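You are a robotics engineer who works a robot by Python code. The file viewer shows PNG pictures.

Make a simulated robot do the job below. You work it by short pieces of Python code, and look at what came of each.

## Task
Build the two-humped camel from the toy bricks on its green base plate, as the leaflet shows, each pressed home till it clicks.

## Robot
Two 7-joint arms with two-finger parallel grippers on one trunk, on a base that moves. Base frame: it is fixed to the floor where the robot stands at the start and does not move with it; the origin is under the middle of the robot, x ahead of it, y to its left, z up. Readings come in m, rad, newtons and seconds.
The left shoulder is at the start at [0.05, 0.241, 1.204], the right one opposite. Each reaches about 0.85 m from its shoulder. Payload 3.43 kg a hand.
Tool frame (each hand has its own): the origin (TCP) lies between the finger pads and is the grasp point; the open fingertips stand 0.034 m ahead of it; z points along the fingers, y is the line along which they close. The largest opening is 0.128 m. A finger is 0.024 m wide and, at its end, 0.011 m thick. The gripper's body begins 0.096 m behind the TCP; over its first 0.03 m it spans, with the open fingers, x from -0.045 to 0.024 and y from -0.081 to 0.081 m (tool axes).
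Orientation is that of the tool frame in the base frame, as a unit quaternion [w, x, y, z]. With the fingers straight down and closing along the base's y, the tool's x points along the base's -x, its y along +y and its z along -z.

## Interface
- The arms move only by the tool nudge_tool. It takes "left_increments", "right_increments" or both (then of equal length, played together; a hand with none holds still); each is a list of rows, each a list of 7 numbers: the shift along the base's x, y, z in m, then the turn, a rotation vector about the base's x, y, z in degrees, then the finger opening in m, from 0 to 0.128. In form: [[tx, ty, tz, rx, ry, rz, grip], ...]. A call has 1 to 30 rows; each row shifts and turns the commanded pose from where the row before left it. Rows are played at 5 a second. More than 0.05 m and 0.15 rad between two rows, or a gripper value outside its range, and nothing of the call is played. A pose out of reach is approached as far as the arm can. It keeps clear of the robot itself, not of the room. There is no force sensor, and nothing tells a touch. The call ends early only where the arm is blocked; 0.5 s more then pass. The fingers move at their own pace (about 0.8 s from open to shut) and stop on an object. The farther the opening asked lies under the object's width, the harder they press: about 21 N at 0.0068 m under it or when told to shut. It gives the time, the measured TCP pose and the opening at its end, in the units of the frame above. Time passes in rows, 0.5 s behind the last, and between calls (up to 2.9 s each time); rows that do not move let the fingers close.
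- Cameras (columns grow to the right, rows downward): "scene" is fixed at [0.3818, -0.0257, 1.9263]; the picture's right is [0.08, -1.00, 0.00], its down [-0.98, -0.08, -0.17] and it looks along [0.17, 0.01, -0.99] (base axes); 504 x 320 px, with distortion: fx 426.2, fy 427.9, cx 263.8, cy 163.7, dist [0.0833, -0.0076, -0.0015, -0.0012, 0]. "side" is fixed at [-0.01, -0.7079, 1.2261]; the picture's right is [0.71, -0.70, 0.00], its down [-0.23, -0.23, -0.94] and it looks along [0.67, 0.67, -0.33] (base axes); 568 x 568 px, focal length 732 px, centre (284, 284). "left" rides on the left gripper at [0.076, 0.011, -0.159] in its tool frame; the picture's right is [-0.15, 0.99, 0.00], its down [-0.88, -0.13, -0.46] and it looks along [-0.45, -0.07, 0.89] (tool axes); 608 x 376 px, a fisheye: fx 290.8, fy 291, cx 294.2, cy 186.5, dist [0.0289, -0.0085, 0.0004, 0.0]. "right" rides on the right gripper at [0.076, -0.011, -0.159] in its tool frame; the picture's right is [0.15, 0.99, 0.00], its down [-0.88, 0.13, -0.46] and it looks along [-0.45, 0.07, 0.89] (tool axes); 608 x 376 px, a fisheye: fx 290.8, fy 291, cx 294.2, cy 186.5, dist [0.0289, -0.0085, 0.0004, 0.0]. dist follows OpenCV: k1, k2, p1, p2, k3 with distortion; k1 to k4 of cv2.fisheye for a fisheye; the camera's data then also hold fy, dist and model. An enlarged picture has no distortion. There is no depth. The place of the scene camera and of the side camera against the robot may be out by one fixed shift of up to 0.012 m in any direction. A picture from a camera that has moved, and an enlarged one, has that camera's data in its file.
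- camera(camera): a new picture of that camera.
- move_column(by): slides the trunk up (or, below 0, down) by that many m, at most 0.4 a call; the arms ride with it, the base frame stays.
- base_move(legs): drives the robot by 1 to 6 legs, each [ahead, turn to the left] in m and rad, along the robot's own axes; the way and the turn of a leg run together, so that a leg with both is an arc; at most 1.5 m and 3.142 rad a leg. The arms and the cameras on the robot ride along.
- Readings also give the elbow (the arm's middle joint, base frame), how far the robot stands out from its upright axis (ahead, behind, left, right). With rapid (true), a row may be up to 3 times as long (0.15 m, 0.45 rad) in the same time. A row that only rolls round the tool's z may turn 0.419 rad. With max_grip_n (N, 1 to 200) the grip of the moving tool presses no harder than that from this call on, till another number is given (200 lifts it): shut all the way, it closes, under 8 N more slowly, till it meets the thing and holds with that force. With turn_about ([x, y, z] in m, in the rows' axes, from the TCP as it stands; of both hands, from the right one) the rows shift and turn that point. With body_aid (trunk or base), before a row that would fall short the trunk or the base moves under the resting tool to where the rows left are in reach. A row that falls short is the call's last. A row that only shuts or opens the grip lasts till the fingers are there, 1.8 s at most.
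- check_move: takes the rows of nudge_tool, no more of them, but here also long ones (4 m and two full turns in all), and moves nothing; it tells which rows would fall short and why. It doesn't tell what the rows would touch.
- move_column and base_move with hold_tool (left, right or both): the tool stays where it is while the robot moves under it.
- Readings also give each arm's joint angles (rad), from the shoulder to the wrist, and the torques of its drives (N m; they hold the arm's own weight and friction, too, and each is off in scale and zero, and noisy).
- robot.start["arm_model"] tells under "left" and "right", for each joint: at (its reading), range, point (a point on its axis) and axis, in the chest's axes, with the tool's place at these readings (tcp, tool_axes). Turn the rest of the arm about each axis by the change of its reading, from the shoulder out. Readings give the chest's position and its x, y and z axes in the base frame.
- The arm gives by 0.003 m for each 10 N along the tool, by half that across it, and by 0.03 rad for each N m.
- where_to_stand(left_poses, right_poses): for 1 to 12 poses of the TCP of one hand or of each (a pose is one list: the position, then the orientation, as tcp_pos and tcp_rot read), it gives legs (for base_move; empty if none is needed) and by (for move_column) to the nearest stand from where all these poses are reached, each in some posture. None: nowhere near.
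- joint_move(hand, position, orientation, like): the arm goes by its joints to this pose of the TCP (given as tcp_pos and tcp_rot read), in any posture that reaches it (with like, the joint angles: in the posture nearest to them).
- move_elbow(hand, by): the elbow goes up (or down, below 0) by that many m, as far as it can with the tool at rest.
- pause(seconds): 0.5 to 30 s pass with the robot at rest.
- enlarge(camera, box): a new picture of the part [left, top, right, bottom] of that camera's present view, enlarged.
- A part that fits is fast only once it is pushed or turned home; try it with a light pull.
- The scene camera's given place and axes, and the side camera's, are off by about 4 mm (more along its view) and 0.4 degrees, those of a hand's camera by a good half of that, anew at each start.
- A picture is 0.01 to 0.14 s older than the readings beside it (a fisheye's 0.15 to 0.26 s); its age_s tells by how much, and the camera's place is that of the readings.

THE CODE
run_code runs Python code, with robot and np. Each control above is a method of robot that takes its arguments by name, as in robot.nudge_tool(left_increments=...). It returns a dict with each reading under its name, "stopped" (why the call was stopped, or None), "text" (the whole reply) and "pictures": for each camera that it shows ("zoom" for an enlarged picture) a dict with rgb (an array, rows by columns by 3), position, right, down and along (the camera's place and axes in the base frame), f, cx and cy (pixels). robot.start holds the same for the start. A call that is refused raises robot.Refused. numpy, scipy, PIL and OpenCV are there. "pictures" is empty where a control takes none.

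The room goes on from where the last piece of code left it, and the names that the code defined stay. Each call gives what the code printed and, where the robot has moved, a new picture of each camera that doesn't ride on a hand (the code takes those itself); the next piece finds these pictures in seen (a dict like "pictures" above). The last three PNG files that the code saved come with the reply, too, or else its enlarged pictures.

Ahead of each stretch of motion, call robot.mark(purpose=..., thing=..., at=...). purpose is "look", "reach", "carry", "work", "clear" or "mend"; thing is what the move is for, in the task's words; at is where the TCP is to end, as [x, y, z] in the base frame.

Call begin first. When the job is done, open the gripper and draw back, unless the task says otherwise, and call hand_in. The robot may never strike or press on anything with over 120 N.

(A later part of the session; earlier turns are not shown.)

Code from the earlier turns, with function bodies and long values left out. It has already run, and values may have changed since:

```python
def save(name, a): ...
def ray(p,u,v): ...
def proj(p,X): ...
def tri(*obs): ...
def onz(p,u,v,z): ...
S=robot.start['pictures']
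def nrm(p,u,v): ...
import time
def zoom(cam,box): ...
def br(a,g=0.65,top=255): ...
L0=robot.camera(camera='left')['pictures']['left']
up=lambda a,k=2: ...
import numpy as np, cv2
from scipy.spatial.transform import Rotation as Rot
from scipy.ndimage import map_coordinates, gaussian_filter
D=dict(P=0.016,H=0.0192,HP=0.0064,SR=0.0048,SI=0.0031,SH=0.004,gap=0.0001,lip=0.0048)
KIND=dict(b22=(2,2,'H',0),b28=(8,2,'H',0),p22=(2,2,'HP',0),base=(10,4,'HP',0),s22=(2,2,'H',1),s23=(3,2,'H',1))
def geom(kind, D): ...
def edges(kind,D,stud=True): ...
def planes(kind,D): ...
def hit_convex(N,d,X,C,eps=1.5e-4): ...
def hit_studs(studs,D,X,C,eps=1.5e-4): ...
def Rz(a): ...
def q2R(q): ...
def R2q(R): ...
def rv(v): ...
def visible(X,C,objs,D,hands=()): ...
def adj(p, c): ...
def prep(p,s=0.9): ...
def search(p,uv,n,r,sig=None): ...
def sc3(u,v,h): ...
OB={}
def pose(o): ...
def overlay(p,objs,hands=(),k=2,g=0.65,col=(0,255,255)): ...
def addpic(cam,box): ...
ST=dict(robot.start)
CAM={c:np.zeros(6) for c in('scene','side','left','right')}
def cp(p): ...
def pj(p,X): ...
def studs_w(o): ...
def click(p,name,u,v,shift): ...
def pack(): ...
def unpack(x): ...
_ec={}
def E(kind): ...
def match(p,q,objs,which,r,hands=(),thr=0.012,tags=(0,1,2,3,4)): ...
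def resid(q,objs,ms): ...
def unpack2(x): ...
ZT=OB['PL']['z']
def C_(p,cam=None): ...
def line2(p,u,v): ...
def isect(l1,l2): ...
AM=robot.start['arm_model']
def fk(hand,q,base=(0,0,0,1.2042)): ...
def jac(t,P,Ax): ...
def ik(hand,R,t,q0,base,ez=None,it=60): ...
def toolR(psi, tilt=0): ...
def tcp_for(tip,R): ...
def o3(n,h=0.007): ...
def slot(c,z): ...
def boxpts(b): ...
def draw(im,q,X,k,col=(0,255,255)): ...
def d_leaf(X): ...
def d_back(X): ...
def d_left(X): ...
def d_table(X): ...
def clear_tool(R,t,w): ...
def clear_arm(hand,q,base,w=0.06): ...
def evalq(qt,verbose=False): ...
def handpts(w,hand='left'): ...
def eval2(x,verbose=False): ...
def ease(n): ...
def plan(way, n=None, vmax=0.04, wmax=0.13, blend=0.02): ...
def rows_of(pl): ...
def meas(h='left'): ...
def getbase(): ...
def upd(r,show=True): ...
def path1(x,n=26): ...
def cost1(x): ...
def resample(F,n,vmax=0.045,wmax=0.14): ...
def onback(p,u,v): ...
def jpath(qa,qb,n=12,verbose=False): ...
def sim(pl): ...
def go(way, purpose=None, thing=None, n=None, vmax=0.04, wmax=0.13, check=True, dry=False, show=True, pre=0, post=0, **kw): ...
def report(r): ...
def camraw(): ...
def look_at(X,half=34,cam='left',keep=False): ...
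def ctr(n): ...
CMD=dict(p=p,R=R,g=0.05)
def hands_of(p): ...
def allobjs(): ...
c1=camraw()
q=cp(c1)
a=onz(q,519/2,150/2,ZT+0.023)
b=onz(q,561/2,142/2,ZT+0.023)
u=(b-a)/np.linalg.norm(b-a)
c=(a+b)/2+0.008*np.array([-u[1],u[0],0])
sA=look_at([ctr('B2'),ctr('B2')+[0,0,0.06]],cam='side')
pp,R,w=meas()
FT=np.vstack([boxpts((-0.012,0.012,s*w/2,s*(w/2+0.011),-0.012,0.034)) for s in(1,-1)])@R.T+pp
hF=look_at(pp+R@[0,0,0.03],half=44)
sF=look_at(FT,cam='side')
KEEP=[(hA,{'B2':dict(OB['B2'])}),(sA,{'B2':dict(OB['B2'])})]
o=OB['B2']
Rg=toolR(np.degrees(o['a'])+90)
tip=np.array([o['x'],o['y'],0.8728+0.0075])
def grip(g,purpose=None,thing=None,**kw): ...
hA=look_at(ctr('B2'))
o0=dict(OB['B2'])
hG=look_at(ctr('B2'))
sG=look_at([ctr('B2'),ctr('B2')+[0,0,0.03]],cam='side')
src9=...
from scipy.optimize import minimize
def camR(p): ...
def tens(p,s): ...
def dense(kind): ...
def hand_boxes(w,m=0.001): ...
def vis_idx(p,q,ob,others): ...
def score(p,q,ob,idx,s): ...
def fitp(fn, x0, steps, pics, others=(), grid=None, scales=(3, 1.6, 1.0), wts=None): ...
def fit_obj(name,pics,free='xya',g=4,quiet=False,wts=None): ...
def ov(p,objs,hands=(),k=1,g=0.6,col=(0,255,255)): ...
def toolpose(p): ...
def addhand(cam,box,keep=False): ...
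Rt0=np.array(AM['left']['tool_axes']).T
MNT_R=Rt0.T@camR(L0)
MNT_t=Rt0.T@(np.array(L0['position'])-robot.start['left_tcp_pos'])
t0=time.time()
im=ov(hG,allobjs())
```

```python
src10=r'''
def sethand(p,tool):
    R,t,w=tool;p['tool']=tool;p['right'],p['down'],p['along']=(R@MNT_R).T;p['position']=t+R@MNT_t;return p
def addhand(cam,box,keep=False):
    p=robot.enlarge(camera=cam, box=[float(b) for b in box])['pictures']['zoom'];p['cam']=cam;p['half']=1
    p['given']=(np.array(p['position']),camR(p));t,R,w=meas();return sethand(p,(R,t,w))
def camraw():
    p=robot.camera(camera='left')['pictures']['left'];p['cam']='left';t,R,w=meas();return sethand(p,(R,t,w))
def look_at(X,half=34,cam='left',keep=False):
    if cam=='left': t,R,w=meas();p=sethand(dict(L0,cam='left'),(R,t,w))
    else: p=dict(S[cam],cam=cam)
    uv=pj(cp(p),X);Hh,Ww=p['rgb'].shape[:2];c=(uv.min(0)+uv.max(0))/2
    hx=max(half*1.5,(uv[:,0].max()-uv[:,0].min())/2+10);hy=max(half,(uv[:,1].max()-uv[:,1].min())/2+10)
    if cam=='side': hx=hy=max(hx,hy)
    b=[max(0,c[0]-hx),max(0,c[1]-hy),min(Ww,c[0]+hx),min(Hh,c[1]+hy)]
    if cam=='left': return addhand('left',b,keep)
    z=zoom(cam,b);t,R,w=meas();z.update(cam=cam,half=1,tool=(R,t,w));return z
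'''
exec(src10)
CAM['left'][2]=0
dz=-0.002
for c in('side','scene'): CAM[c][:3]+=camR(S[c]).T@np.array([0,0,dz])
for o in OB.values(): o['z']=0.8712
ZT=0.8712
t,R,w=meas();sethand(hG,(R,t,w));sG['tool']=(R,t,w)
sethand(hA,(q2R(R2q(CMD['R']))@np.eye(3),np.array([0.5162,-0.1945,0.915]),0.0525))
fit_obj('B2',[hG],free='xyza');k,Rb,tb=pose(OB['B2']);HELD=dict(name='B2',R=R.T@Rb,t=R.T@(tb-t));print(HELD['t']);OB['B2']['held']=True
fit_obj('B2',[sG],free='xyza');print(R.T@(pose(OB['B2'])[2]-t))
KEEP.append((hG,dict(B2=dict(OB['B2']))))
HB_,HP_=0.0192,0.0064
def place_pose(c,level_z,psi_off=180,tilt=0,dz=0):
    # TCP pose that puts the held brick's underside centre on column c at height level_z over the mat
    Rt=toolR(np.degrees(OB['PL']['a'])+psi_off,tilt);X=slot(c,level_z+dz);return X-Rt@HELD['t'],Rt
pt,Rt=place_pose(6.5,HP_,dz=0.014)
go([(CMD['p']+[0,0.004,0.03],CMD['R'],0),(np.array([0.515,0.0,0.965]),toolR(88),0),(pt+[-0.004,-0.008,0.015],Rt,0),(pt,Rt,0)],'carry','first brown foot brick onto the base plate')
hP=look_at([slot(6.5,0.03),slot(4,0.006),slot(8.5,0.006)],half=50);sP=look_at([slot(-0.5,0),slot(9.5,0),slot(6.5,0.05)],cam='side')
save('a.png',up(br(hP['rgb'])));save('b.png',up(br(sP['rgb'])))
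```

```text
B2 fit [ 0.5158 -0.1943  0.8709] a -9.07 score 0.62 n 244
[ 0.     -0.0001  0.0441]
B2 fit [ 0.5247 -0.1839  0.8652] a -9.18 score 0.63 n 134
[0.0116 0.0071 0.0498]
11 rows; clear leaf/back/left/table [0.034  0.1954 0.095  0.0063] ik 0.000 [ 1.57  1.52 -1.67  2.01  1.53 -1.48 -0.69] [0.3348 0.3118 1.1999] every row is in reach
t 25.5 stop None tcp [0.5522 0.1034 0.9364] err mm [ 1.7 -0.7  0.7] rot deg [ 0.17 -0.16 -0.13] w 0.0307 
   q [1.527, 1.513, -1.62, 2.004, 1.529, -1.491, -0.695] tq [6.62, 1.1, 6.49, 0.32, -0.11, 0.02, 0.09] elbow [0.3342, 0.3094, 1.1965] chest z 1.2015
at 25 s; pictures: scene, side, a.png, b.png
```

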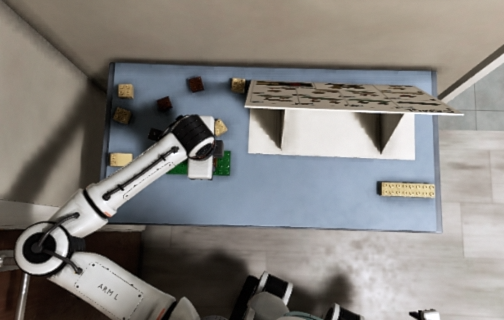

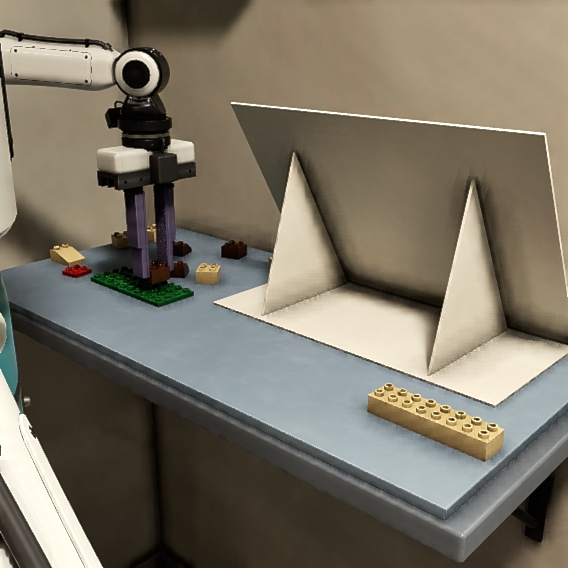

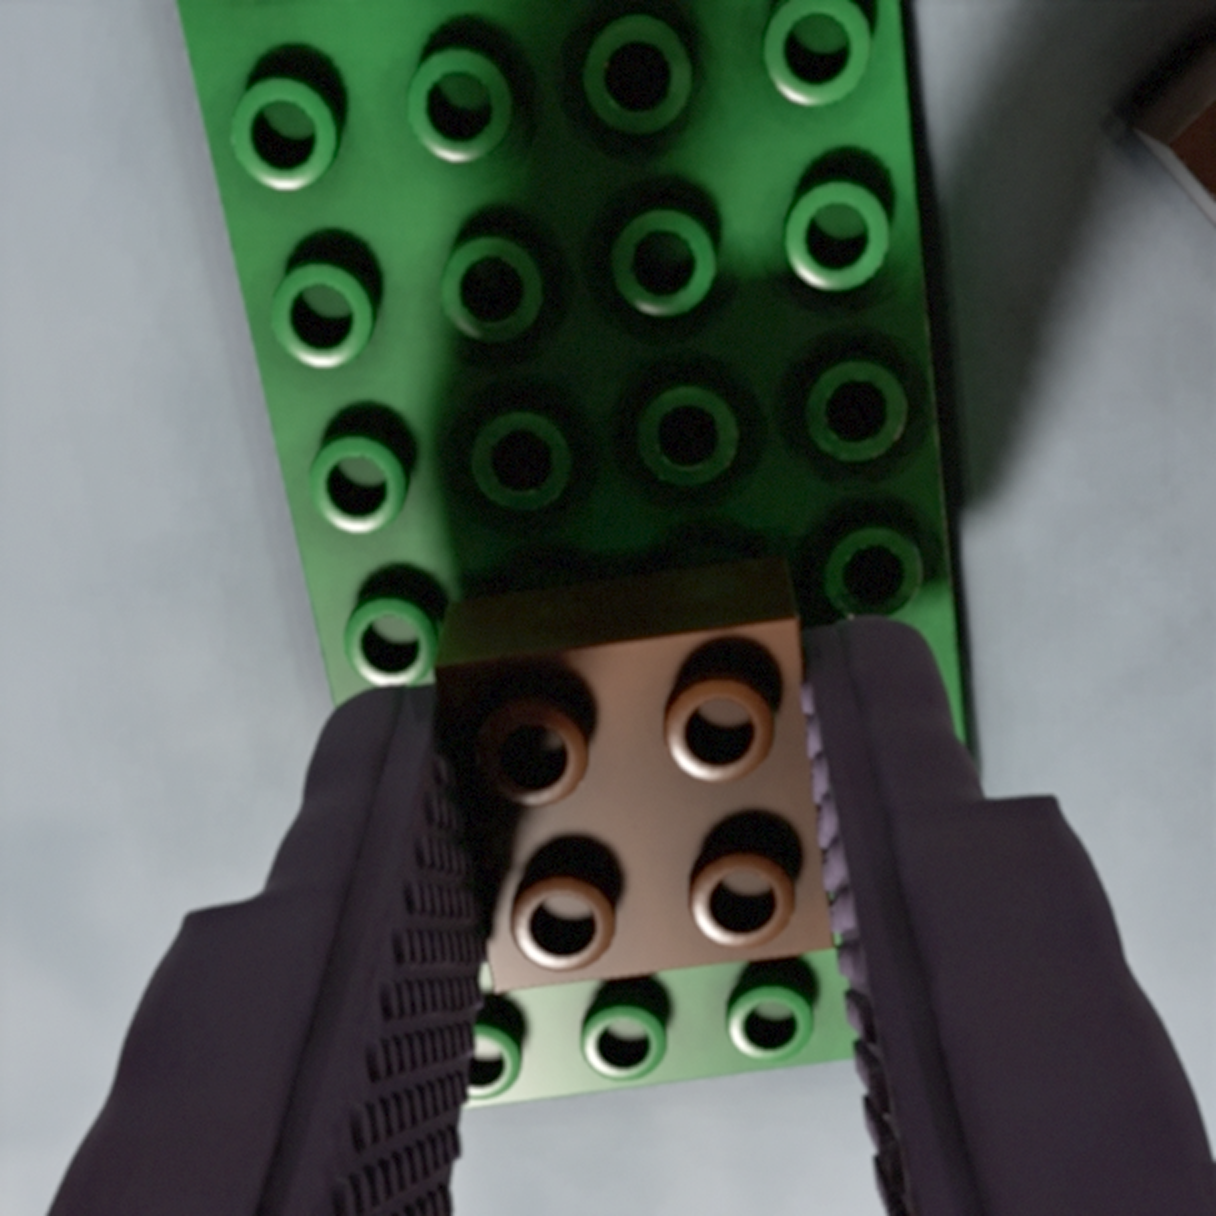

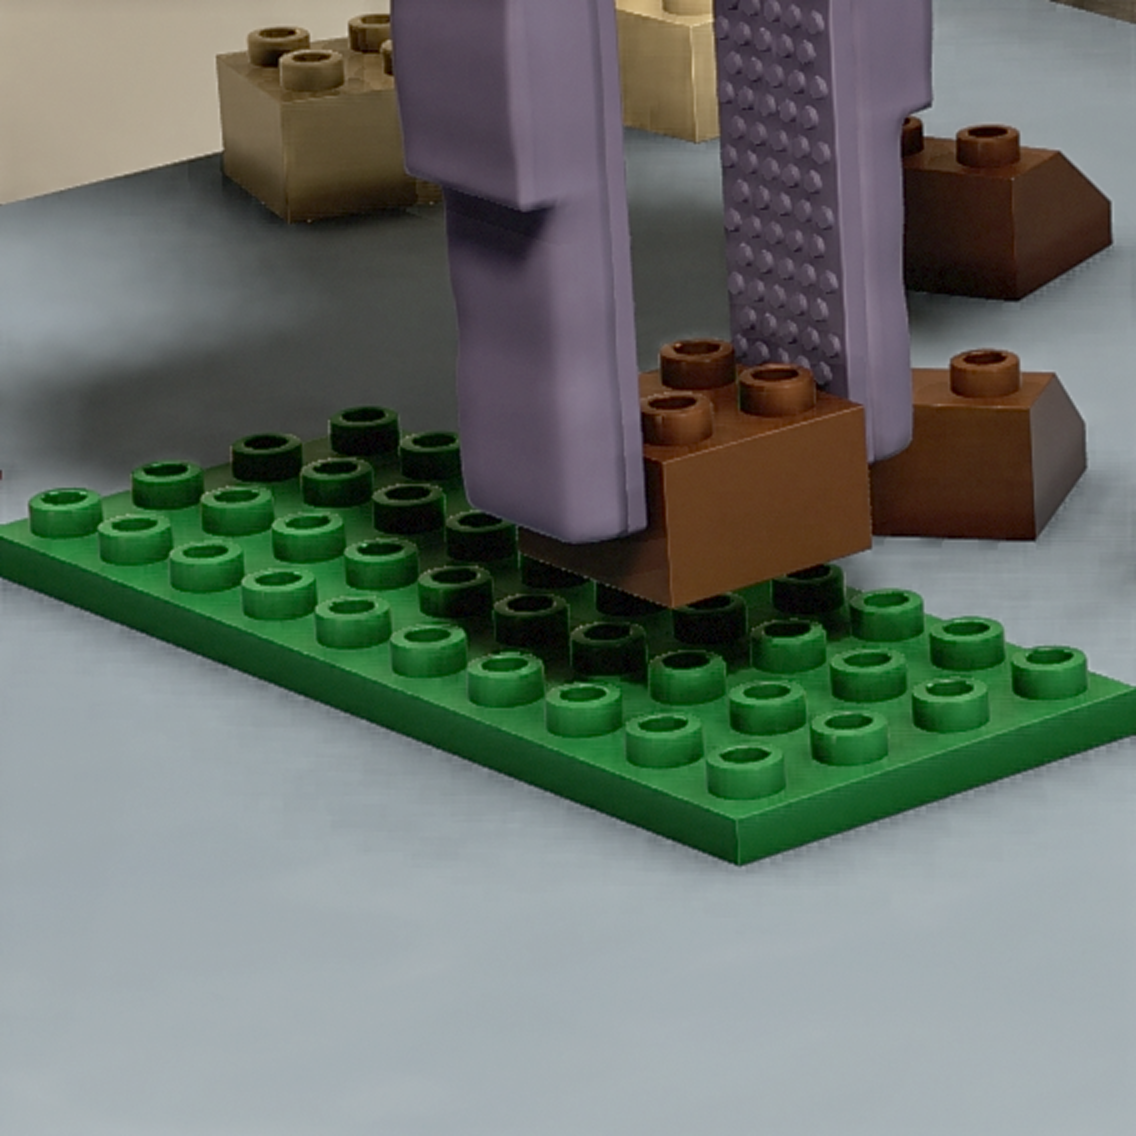

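```python
src11=r'''
def held_world(tool=None):
    R,t,w=tool if tool else (meas()[1],meas()[0],0)
    return OB[HELD['name']]['kind'],R@HELD['R'],t+R@HELD['t']
def static(excl=()): return [pose(v) for k,v in OB.items() if not v.get('held') and k not in excl]
def fit_held(pics,free=(0,1,2,5),g=2,quiet=False):
    # parameters in the brick-aligned tool frame: shift x,y,z; turn x,y,z
    tool=pics[0]['tool'];R0,t0=HELD['R'].copy(),HELD['t'].copy();free=list(free)
    def fn(x):
        v=np.zeros(6);v[free]=x;HELD.update(R=rv(v[3:])@R0,t=t0+v[:3]);return [held_world(tool)]
    st=np.array([.0006,.0006,.0006,.015,.015,.01])[free]
    x,s_,n=fitp(fn,np.zeros(len(free)),st,pics,static(),[g if i<2 else 0 for i in free]);fn(x)
    if not quiet: print('held t',np.round(HELD['t']*1000,2),'change',np.round(x*1000,2),'score %.2f n %d'%(s_,n))
ATT={}
def sync():
    for n,(c,z,flip) in ATT.items():
        X=slot(c,z);OB[n].update(x=X[0],y=X[1],z=X[2],a=OB['PL']['a']+flip)
def fit_model(pics,free='xyza',g=4,quiet=False,parts=None):
    o=OB['PL'];nm=parts or ['PL']+list(ATT);others=static(nm)+([held_world(pics[0]['tool'])] if HELD else [])
    def fn(x):
        o.update(dict(zip(free,map(float,x))));sync();return [pose(OB[n]) for n in nm]
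    st=dict(x=0.0006,y=0.0006,z=0.0006,a=0.006)
    x,s_,n=fitp(fn,[o[k] for k in free],[st[k] for k in free],pics,others,[g if k in'xy' else 0 for k in free]);fn(x)
    if not quiet: print('model',np.array([o[k] for k in 'xyz']),'a %.2f'%np.degrees(o['a']),'score %.2f n %d'%(s_,n))
def rel(c,z,tool=None):
    k,R,t=held_world(tool);d=t-slot(c,z);yaw=(np.degrees(np.arctan2(R[1,0],R[0,0])-OB['PL']['a'])+45)%90-45
    print('brick - slot mm',np.round(d*1000,2),'yaw %.2f'%yaw,'up',np.round(R[:2,2],4));return d,yaw
def slot(c,z): k,R,t=pose(OB['PL']);return t+R@np.array([(c-4.5)*0.016,0,0])+[0,0,z]
def show(p,k=1): return ov(p,static()+([held_world(p['tool'])] if HELD else []),k=k)
'''
exec(src11)
hH=look_at(held_world()[2]+[0,0,0.012])
fit_held([hH]);fit_model([hP]);d,yaw=rel(6.5,HP_);im=show(hP,2)
Hh_,PLh=dict(HELD),dict(OB['PL'])
fit_held([sP],free=(0,1,5),g=4);fit_model([sP],free='xya');rel(6.5,HP_);im2=show(sP,2)
HELD.update(Hh_);OB['PL'].update(PLh)
save('a.png',im);save('b.png',im2)
```

```text
held t [ 0.13 -0.02 43.82] change [ 0.12  0.04 -0.23 -4.56] score 0.55 n 238
model [0.5514 0.1374 0.8726] a -87.26 score 0.58 n 718
brick - slot mm [-0.6  -1.75 13.6 ] yaw -0.61 up [-0.0019  0.0015]
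held t [ 0.98 -1.71 43.82] change [ 0.86 -1.69 -3.65] score 0.60 n 178
model [0.5469 0.1333 0.8726] a -87.58 score 0.66 n 1439
brick - slot mm [ 2.28  3.13 13.6 ] yaw -0.07 up [-0.0019  0.0015]
at 25 s; pictures: a.png, b.png
```

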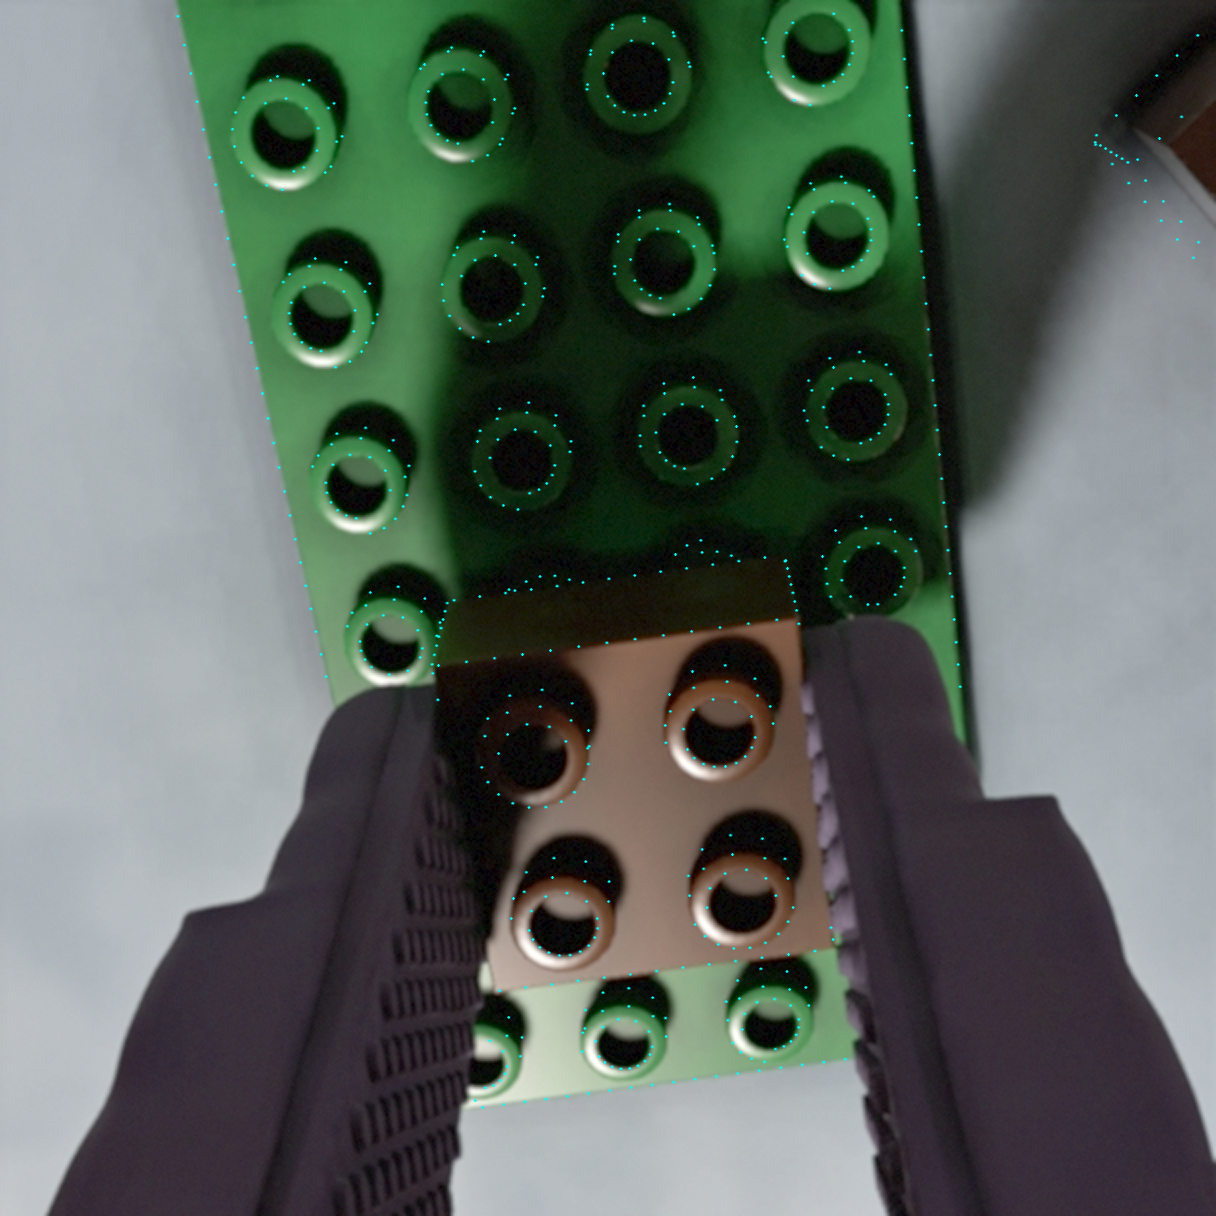

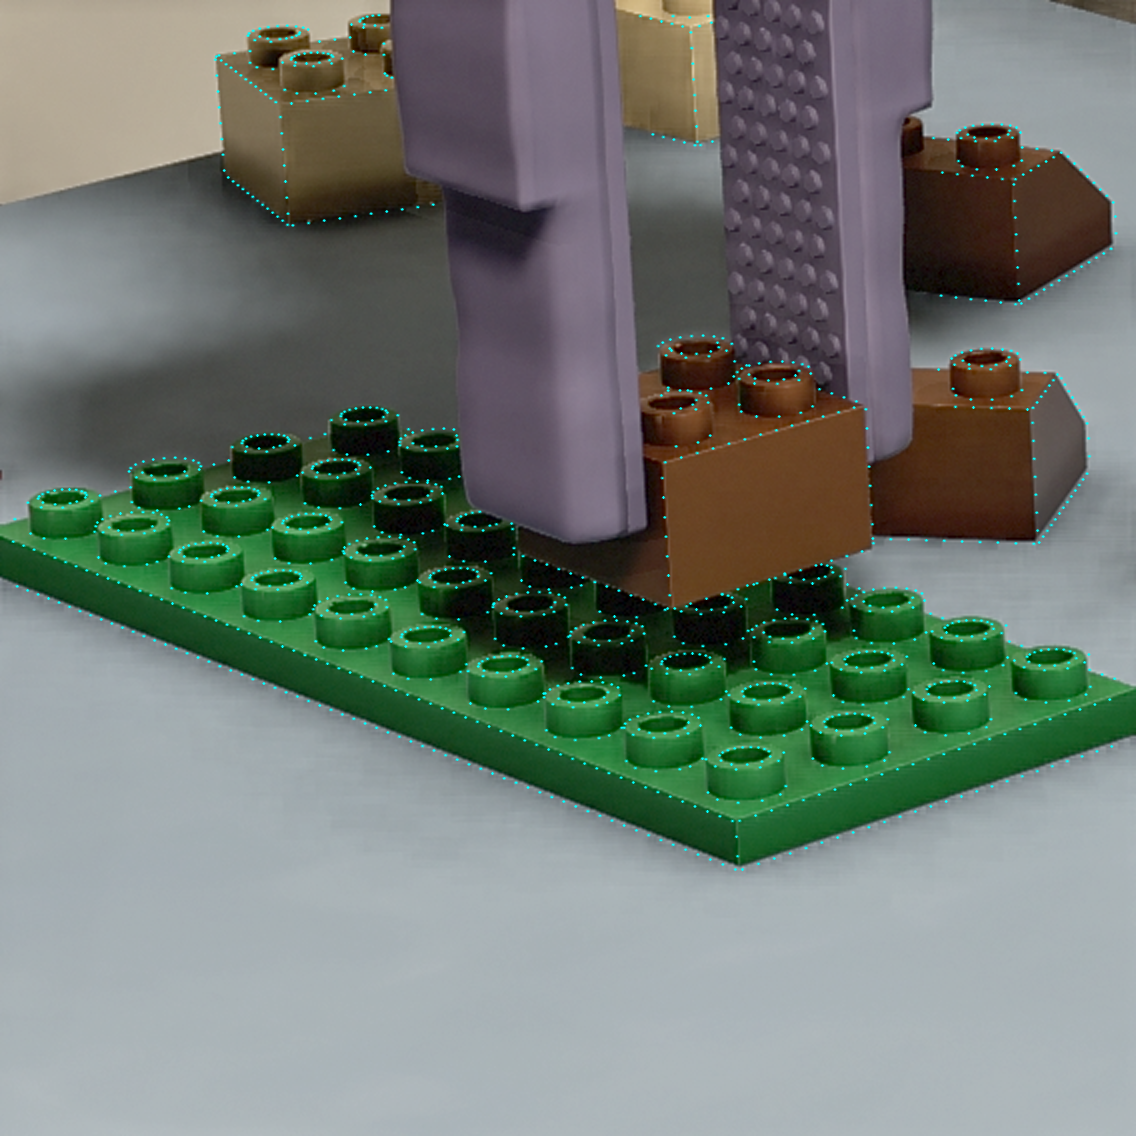

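```python
def dense(kind):
    k=('d',kind)+tuple(D.values())
    if k in _ec: return _ec[k]
    if len(_ec)>300:_ec.clear()
    prof,b,studs=geom(kind,D);pr0,b0,_=geom(kind,DN);Pt=[];T=[];W=[]
    def seg(p,q,w,L0):
        p=np.array(p);q=np.array(q);n=max(2,int(L0/0.0012));s=((np.arange(n)+0.5)/n)[:,None]
        Pt.append(p+(q-p)*s);T.append(np.tile((q-p)/np.linalg.norm(q-p),(n,1)));W.append(np.full(n,w))
    for i in range(len(prof)):
        j=(i+1)%len(prof);p,q=prof[i],prof[j]
        for y in(-b,b): seg((p[0],y,p[1]),(q[0],y,q[1]),0.3 if i==0 else 1,np.linalg.norm(pr0[i]-pr0[j]))
        seg((p[0],-b,p[1]),(p[0],b,p[1]),0.3 if i<2 else 1,2*b0)
    t=np.arange(20)*np.pi/10+0.05;c,sn,z=np.cos(t),np.sin(t),np.zeros(20)
    for s in studs:
        for r,h,w in((D['SR'],D['SH'],0.8),(D['SI'],D['SH'],0.8),(D['SR'],0,0.3)): Pt.append(s+np.stack([r*c,r*sn,z+h],1));T.append(np.stack([-sn,c,z],1));W.append(z+w)
    _ec[k]=(np.vstack(Pt),np.vstack(T),np.concatenate(W));return _ec[k]
DN=dict(D);_ec.clear();Dsave=dict(D)
for p,o in((hA,dict(OB['B2'],x=0.516,y=-0.1942,z=0.872,a=np.radians(-8.8))),(KEEP[0][0],dict(OB['B2'],x=0.5157,y=-0.1936,z=0.872,a=np.radians(-8.8))),(hP,dict(OB['PL']))):
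    D.update(Dsave);keys=['gap','SR','SI','SH']
    x,s_,n=fitp(lambda x:[pose(dict(o,x=x[0],y=x[1],z=x[2],a=x[3]))],[o[k] for k in 'xyza'],[6e-4]*3+[0.01],[p],[held_world(hP['tool'])] if p is hP else [],[4,4,0,0])
    def fn(x): D.update(zip(keys,map(float,x[4:])));return [pose(dict(o,x=x[0],y=x[1],z=x[2],a=x[3]))]
    x,s_,n=fitp(fn,np.r_[x,[D[k] for k in keys]],[4e-4,4e-4,1.5e-3,0.005,2e-4,2e-4,2e-4,5e-4],[p],[held_world(hP['tool'])] if p is hP else [],None,scales=(1.6,1.0,1.0,1.0))
    print(x[:4],np.round(x[4:]*1000,2),s_)
D.update(Dsave)
keys=['gap','SR','SI','SH','H']
o=dict(OB['B2'],x=0.5156,y=-0.1935,z=0.8712,a=np.radians(-8.8))
x,s_,n=fitp(lambda x:[pose(dict(o,x=x[0],y=x[1],a=x[2]))],[o[k] for k in 'xya'],[6e-4]*2+[0.01],[sG],[],[4,4,0])
def fn(x): D.update(zip(keys,map(float,x[3:])));return [pose(dict(o,x=x[0],y=x[1],a=x[2]))]
x,s_,n=fitp(fn,np.r_[x,[D[k] for k in keys]],[4e-4,4e-4,0.005,2e-4,2e-4,2e-4,3e-4,3e-4],[sG],[],None,scales=(1.0,1.0,0.8));print(x[:3],np.round(x[3:]*1000,2),s_)
D.update(Dsave)
```

```text
[ 0.5166 -0.1942  0.8712 -0.1545] [0.24 4.66 2.98 4.45] 0.6983817455934612
[ 0.5164 -0.193   0.8759 -0.154 ] [0.41 4.71 2.95 4.32] 0.6052163924497089
[ 0.5514  0.1374  0.8726 -1.5225] [0.12 4.64 2.91 4.47] 0.592802843265034
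[ 0.5154 -0.1931 -0.1561] [ 0.44  4.63  2.83  4.   19.1 ] 0.6454423499335795
at 25 s; pictures: none, as the robot has not moved
```

```python
D.update(P=0.016,H=0.0192,HP=0.0064,SR=0.00466,SI=0.00295,SH=0.00445,gap=0.0002,lip=0.0065);DN=dict(D);_ec.clear()
OB['PL'].update(PLh);fit_model([hP],g=1);ZT=OB['PL']['z'];HELD.update(Hh_);HELD['t']=HELD['t'].copy();HELD['t'][2]=0.915-ZT
fit_held([hH],free=(0,1,5));d,yaw=rel(6.5,HP_)
for o in OB.values(): o['z']=ZT
def step(dp,dyaw=0,n=2,purpose=None,thing=None,g=None,post=0):
    return go([(CMD['p']+np.array(dp),Rz(np.radians(dyaw))@CMD['R'],CMD['g'] if g is None else g)],purpose,thing,n=n,check=False,post=post)
step([-d[0],-d[1],0.0062-d[2]],-yaw,n=3,purpose='carry',thing='first brown foot brick onto the base plate')
def measure(c,z,half=50,free='xya',hfree=(0,1,5),span=None):
    global hP,hH
    X=[slot(c,z+0.022),slot(max(c-2.5,0),0.006),slot(min(c+2,9),0.006)] if span is None else span
    hP=look_at(X,half=half);hH=look_at(held_world()[2]+[0,0,0.012])
    fit_held([hH],free=hfree,g=1);fit_model([hP],free=free,g=3);return rel(c,z)
d,yaw=measure(6.5,HP_,free='xyza')
sP=look_at([slot(4,0),slot(9,0),slot(6.5,0.05)],cam='side')
save('a.png',np.hstack([show(hP)[:568],br(sP['rgb'])]))
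```

```text
model [0.5514 0.1375 0.8727] a -87.26 score 0.59 n 720
held t [ 0.85  0.07 42.31] change [ 0.72  0.09 -0.96] score 0.54 n 241
brick - slot mm [-0.55 -1.13 15.  ] yaw -0.54 up [-0.0019  0.0015]
t 26.3 stop None tcp [0.5507 0.1036 0.9294] err mm [-0.3 -1.6  2.6] rot deg [ 0.16  0.   -0.19] w 0.0307 
   q [1.51, 1.515, -1.63, 2.002, 1.515, -1.466, -0.688] tq [7.11, 1.14, 6.16, -0.14, -0.09, 0.0, 0.01] elbow [0.3342, 0.3094, 1.1965] chest z 1.2015
held t [ 0.84  0.07 42.31] change [-0.    0.01 -0.9 ] score 0.50 n 241
model [0.5495 0.1371 0.8723] a -87.33 score 0.59 n 693
brick - slot mm [-0.3  -0.59  8.4 ] yaw 0.06 up [0.0009 0.0016]
at 26 s; pictures: scene, side, a.png
```

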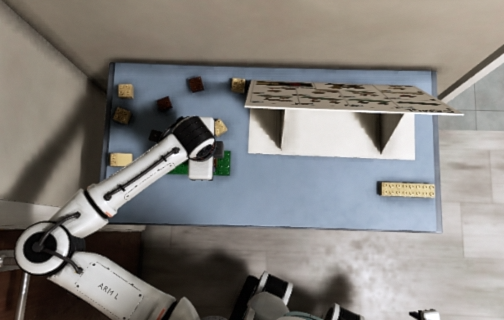

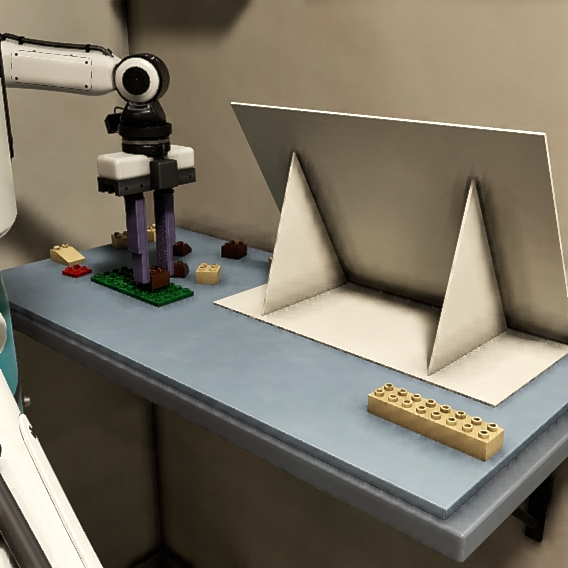

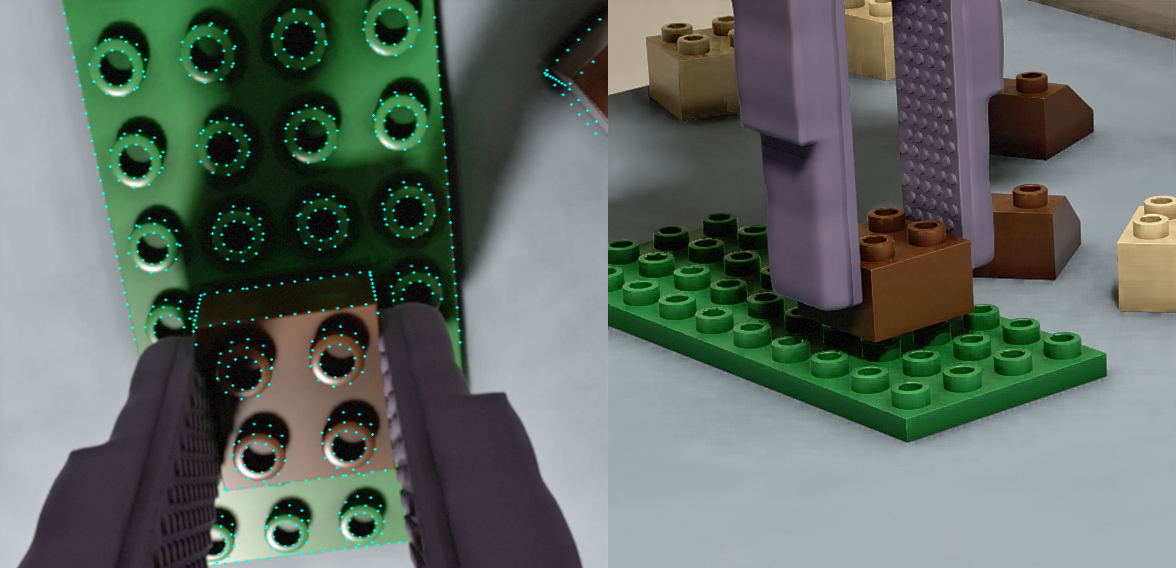

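```python
step([-d[0],-d[1],-0.0084],0,n=3,purpose='work',thing='press the first brown foot brick home',post=1)
d,yaw=measure(6.5,HP_,free='xyza')
sP=look_at([slot(5,0),slot(8,0),slot(6.5,0.04)],cam='side')
save('a.png',np.hstack([show(hP)[:568],br(sP['rgb'])]))
```

```text
t 27.2 stop None tcp [0.5515 0.1044 0.9241] err mm [ 0.2 -1.4  5.7] rot deg [ 0.17 -0.16 -0.19] w 0.0307 
   q [1.497, 1.511, -1.634, 1.997, 1.508, -1.452, -0.688] tq [4.2, -0.08, 3.18, -0.36, -0.09, 0.41, 0.04] elbow [0.3368, 0.3112, 1.1967] chest z 1.2015
held t [ 0.86  0.06 42.31] change [ 0.02 -0.01  2.29] score 0.50 n 241
model [0.5502 0.1373 0.8725] a -87.20 score 0.59 n 685
brick - slot mm [-0.11  0.01  2.86] yaw -0.20 up [-0.0019  0.0015]
at 27 s; pictures: scene, side, a.png
```

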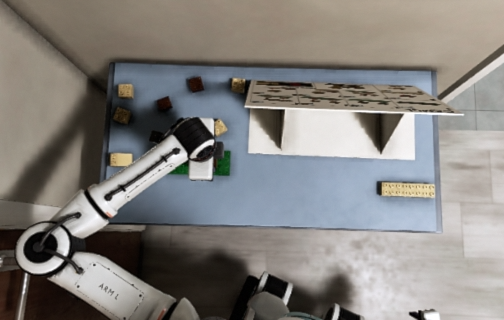

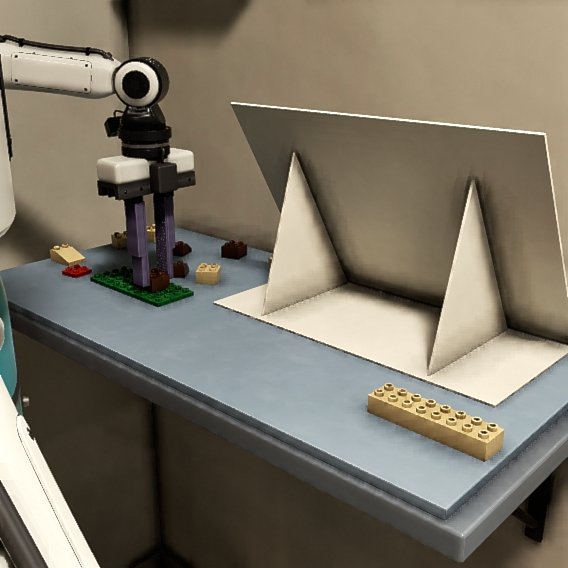

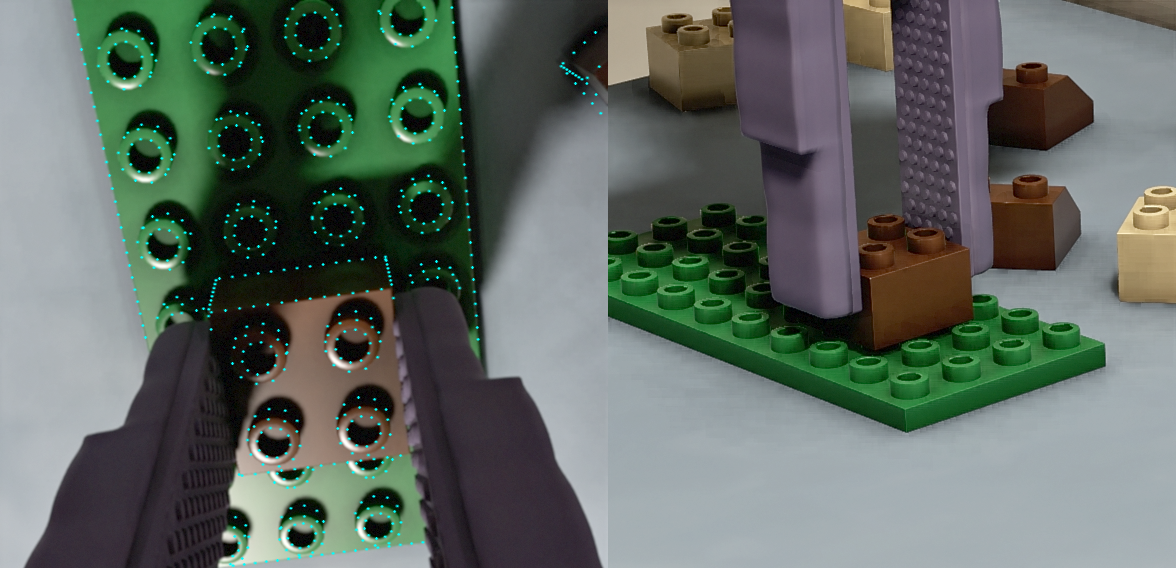

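```python
def force():
    q=np.array(ST['left_joint angles']);R,t,P,Ax=fk('left',q,getbase());J=jac(t,P,Ax)[:3,:4]
    return J
step([0,0,-0.005],0,n=2,purpose='work',thing='press the first brown foot brick home',post=1)
d,yaw=measure(6.5,HP_,free='xyza')
sP=look_at([slot(5,0),slot(8,0),slot(6.5,0.04)],cam='side')
save('a.png',np.hstack([show(hP)[:568],br(sP['rgb'])]))
```

```text
t 27.9 stop None tcp [0.5509 0.1048 0.9229] err mm [-0.4 -1.   9.5] rot deg [ 0.17 -0.16 -0.19] w 0.0307 
   q [1.491, 1.51, -1.635, 1.993, 1.504, -1.443, -0.691] tq [2.93, 0.81, 2.18, -0.24, -0.33, 0.43, 0.01] elbow [0.3368, 0.3112, 1.1967] chest z 1.2015
held t [ 0.85  0.07 42.31] change [-0.01  0.01 -3.19] score 0.48 n 241
model [0.5496 0.1378 0.8741] a -87.19 score 0.58 n 685
brick - slot mm [-0.09 -0.02  0.05] yaw -0.03 up [-0.0019  0.0015]
at 28 s; pictures: scene, side, a.png
```

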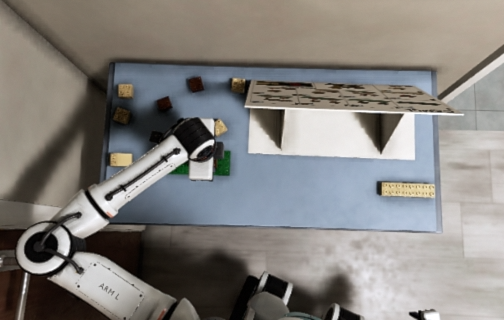

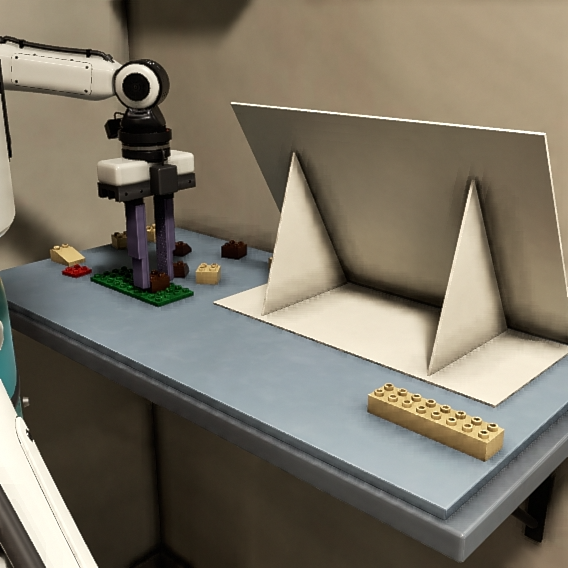

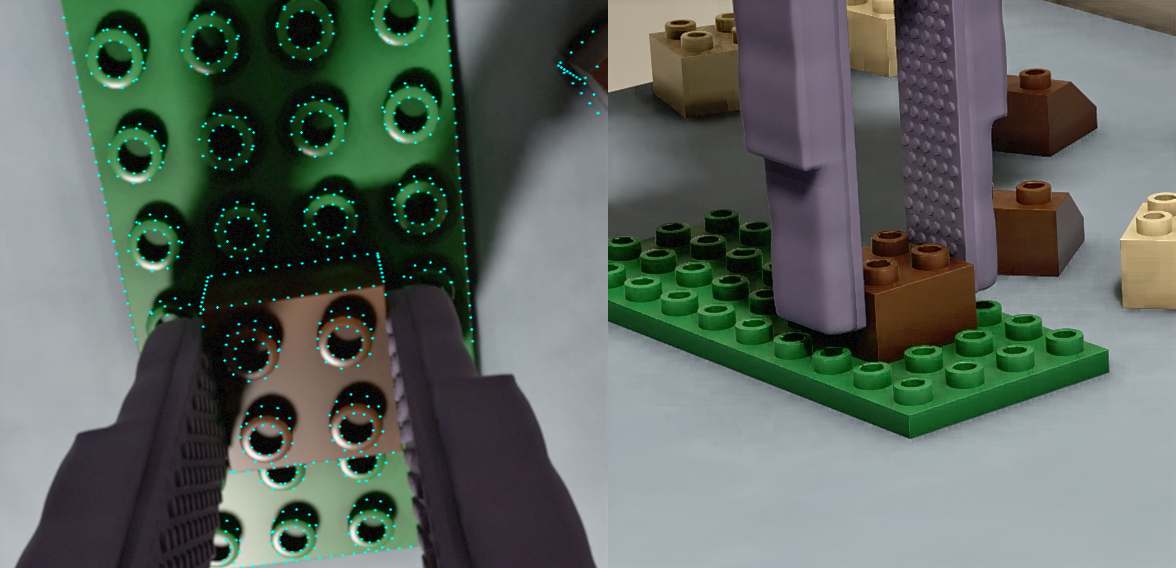

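```python
sP0=sP;box0=None
def sidebox(X,half=34):
    uv=pj(cp(dict(S['side'],cam='side')),X);c=(uv.min(0)+uv.max(0))/2;h=max(half*1.5,(uv.max(0)-uv.min(0)).max()/2+10);return [c[0]-h,c[1]-h,c[0]+h,c[1]+h]
def sidepic(b):
    z=zoom('side',b);t,R,w=meas();z.update(cam='side',half=1,tool=(R,t,w));return z
SB=sidebox([slot(0,0),slot(9,0),slot(6.5,0.04)]);s_a=sidepic(SB)
step([0,0,0.0092],0,n=2,purpose='work',thing='light pull on the first brown foot brick',post=1)
s_b=sidepic(SB)
d,yaw=measure(6.5,HP_,free='xyza')
def shift(a,b,X,r=22):
    u,v=np.round(pj(cp(a),X)[0]).astype(int);A=cv2.cvtColor(br(a['rgb']),cv2.COLOR_RGB2GRAY).astype(np.float32);B=cv2.cvtColor(br(b['rgb']),cv2.COLOR_RGB2GRAY).astype(np.float32)
    m=24;B=cv2.copyMakeBorder(B,m+r,m+r,m+r,m+r,cv2.BORDER_REPLICATE);A=cv2.copyMakeBorder(A,r,r,r,r,cv2.BORDER_REPLICATE)
    c=cv2.matchTemplate(B[v:v+2*(r+m)+1,u:u+2*(r+m)+1],A[v:v+2*r+1,u:u+2*r+1],cv2.TM_CCOEFF_NORMED);j,i=np.unravel_index(c.argmax(),c.shape)
    sub=lambda l,m_,r_: 0.5*(l-r_)/(l-2*m_+r_)
    di=sub(*c[j,i-1:i+2]) if 0<i<2*m else 0;dj=sub(*c[j-1:j+2,i]) if 0<j<2*m else 0
    k=np.linalg.norm(np.array(X)-a['position'])/a['f']*1000;return np.round([(i+di-m)*k,-(j+dj-m)*k/0.95,c.max()],2)
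def plpt(c,row,z): k,R,t=pose(OB['PL']);return t+R@np.array([(c-4.5)*0.016,(row-1.5)*0.016,z])
def shifts(a,b,pts): 
    for n,X in pts.items(): print(n,'right/up mm',shift(a,b,X))
shifts(s_a,s_b,dict(plate_near=plpt(9,0,0.008),plate_far=plpt(0,0,0.008),plate_r=plpt(9,3,0.008),brick=plpt(7.3,2,0.026)))
save('a.png',np.hstack([br(s_a['rgb']),br(s_b['rgb'])]))
```

```text
t 28.7 stop None tcp [0.5509 0.108  0.923 ] err mm [-0.4  2.2  0.4] rot deg [ 0.16  0.   -0.19] w 0.0307 
   q [1.494, 1.515, -1.628, 1.998, 1.51, -1.452, -0.693] tq [7.93, 0.75, 6.61, -0.16, -0.04, -0.13, 0.02] elbow [0.3337, 0.3132, 1.1975] chest z 1.2007
held t [ 0.84  0.07 42.31] change [-0.01  0.   -0.12] score 0.49 n 238
model [0.5495 0.141  0.8744] a -87.19 score 0.58 n 654
brick - slot mm [-0.1  -0.05 -0.07] yaw -0.03 up [0.0009 0.0016]
plate_near right/up mm [-1.13  2.    0.94]
plate_far right/up mm [-0.57  1.9   0.78]
plate_r right/up mm [-1.11  1.89  0.99]
brick right/up mm [-1.07  1.9   0.91]
at 29 s; pictures: scene, side, a.png
```

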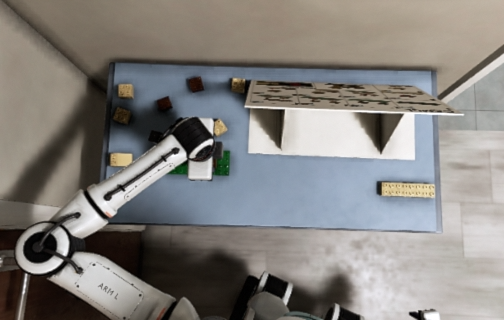

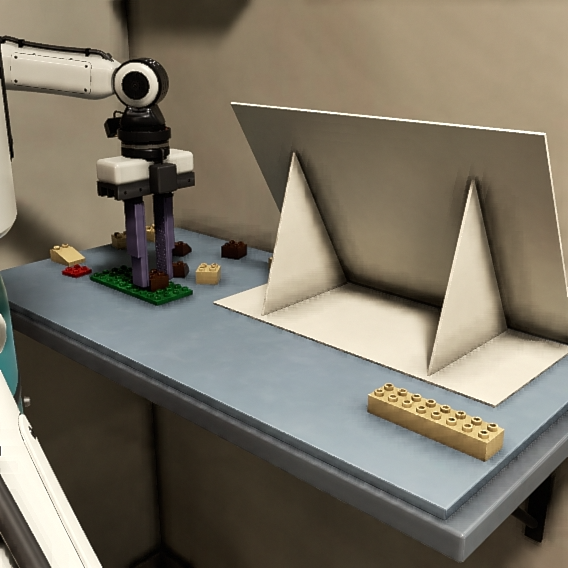

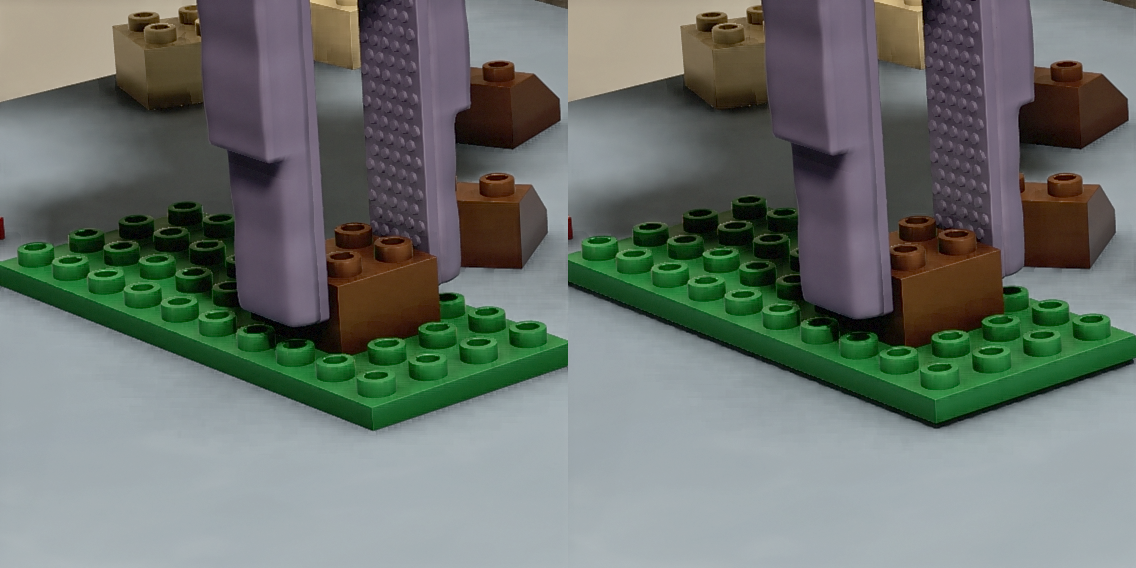

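```python
src12=r'''
def d_bricks(X,excl=()):
    best=(1,None)
    for n,o in OB.items():
        if o.get('held') or n in excl: continue
        k,R,t=pose(o);nx,ny,hk,_=KIND[k];Y=(X-t)@R;h=D[hk]+D['SH']
        e=np.abs(Y-[0,0,h/2])-[nx*0.008,ny*0.008,h/2];d=(np.linalg.norm(np.maximum(e,0),axis=1)+np.minimum(e.max(1),0)).min()
        if d<best[0]: best=(round(float(d),4),n)
    return best
def sim(pl):
    q=np.array(ST['left_joint angles']);b=getbase();cl=[];em=0;db=[];dh=[]
    for i in range(len(pl[0])):
        q,e,P=ik('left',pl[1][i],pl[0][i],q,b,it=20);em=max(em,e);cl.append(clear_arm('left',q,b,pl[2][i] if not HELD else 0.031)[0])
        if i:
          for s in(0.5,1):
            t=pl[0][i-1]+(pl[0][i]-pl[0][i-1])*s;R=pl[1][i]
            db.append(d_bricks(handpts(0.031 if HELD else pl[2][i])[1]@R.T+t)+(i,))
            if HELD:
                nx,ny,hk,_=KIND[OB[HELD['name']]['kind']];dh.append(d_bricks((boxpts((-nx*.008,nx*.008,-ny*.008,ny*.008,0,D[hk]))@HELD['R'].T+HELD['t'])@R.T+t)+(i,))
    print('fingers to bricks',min(db,key=lambda a:a[0]),'held to bricks',min(dh,key=lambda a:a[0]) if dh else None)
    return np.array(cl).min(0),em,q,P[3]
def release(c,z,flip,thing,down=0.0025,up_=0.026,g=0.044):
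    n=HELD['name'];OB[n]['held']=False;ATT[n]=(c,z,flip);HELD.clear();OB['PL']['z']=ZT;sync()
    rows=[[0,0,-down,0,0,0,0.],[0,0,0,0,0,0,0.],[0,0,0,0,0,0,g],[0,0,up_*0.35,0,0,0,g],[0,0,up_*0.65,0,0,0,g]]
    CMD['p']=CMD['p']+[0,0,up_-down];CMD['g']=g
    robot.mark(purpose='clear',thing=thing,at=[float(v) for v in CMD['p']])
    report(upd(robot.nudge_tool(left_increments=rows),show=False))
def grasp_pose(n,psi_near,tilt=0,h=0.008,along=0,across=0,step=90):
    o=OB[n];a=np.degrees(o['a']);psi=a+step*np.round((psi_near-a)/step);R=toolR(psi,tilt);R0=toolR(psi)
    return tcp_for(np.array([o['x'],o['y'],ZT+h])+R0[:,0]*along+R0[:,1]*across,R),R
'''
exec(src12)
release(6.5,HP_,0,'first brown foot brick')
pg,Rg=grasp_pose('B1',200,-6,h=0.033)
way=[(np.array([0.60,0.13,0.965]),toolR(125,-2),0.048),(pg+[-0.02,0,0.012],toolR(190,-6),0.05),(pg,Rg,0.05)]
go(way,dry=True)
hM=look_at([slot(6.5,0.025),slot(4,0.006),slot(8.5,0.006)],half=50);fit_model([hM],free='xyza');save('a.png',show(hM));OB['PL']['z']=ZT;sync()
```

```text
t 30.4 stop None tcp [0.5497 0.1055 0.9452] err mm [-1.6 -0.3 -0.9] rot deg [ 0.    0.   -0.19] w 0.0448 
   q [1.524, 1.522, -1.583, 2.009, 1.541, -1.52, -0.689] tq [8.07, -0.35, 6.68, -0.19, 0.13, -0.16, 0.03] elbow [0.3356, 0.3104, 1.1998] chest z 1.2008
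fingers to bricks (0.0107, 'B2', 1) held to bricks None
17 rows; clear leaf/back/left/table [0.0573 0.0304 0.0942 0.0304] ik 0.000 [ 1.51  1.11 -1.57  1.12  1.5  -1.43  0.7 ] [0.4329 0.234  1.1919] every row is in reach
model [0.5487 0.1384 0.8729] a -87.14 score 0.63 n 1249
at 30 s; pictures: scene, side, a.png
```

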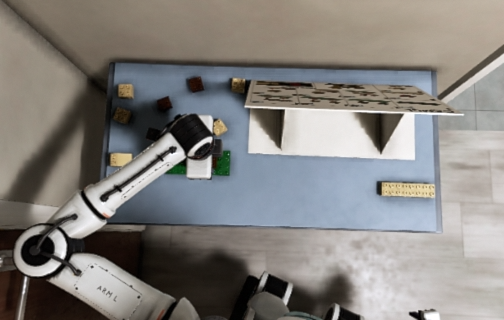

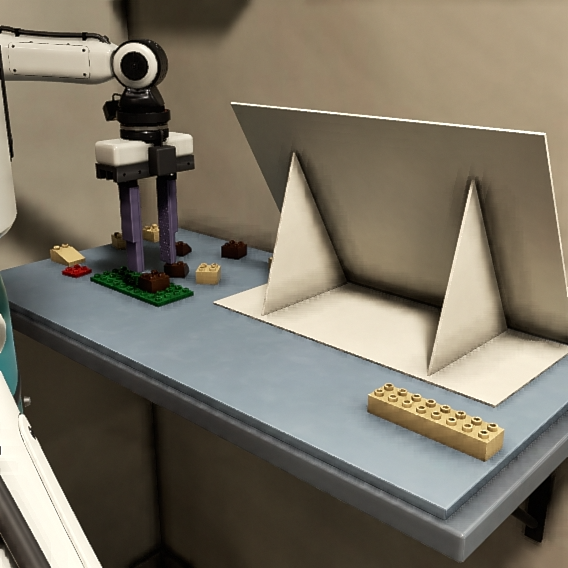

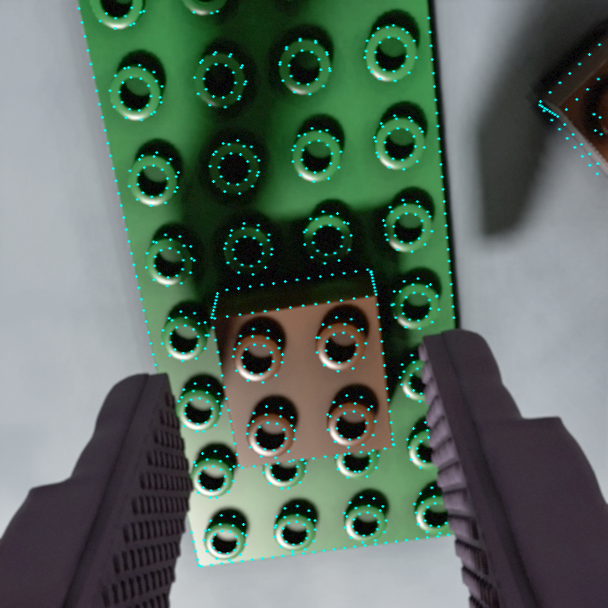

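```python
go(way,'reach','second brown foot brick')
def see(n,free='xya',g=5):
    global hA
    o0=dict(OB[n]);hA=look_at(ctr(n));fit_obj(n,[hA],free=free,g=g);o=OB[n]
    dd=np.hypot(o['x']-o0['x'],o['y']-o0['y']);print('moved by mm %.1f'%(dd*1000));return dd
see('B1');save('a.png',show(hA));save('b.png',up(br(camraw()['rgb'])))
```

```text
fingers to bricks (0.0105, 'B2', 1) held to bricks None
17 rows; clear leaf/back/left/table [0.0573 0.0304 0.0942 0.0304] ik 0.000 [ 1.51  1.11 -1.57  1.12  1.5  -1.43  0.7 ] [0.4329 0.234  1.1919] every row is in reach
t 34.4 stop None tcp [0.7436 0.1582 0.9404] err mm [-0.6  0.1  0.9] rot deg [-0.25  0.14 -0.03] w 0.0497 
   q [1.539, 1.11, -1.625, 1.122, 1.529, -1.41, 0.705] tq [12.33, 1.27, 5.96, -0.22, -0.18, 0.07, 0.0] elbow [0.4341, 0.2358, 1.1979] chest z 1.2045
B1 fit [0.7478 0.1604 0.8727] a 19.38 score 0.57 n 290
moved by mm 1.1
at 34 s; pictures: scene, side, a.png, b.png
```

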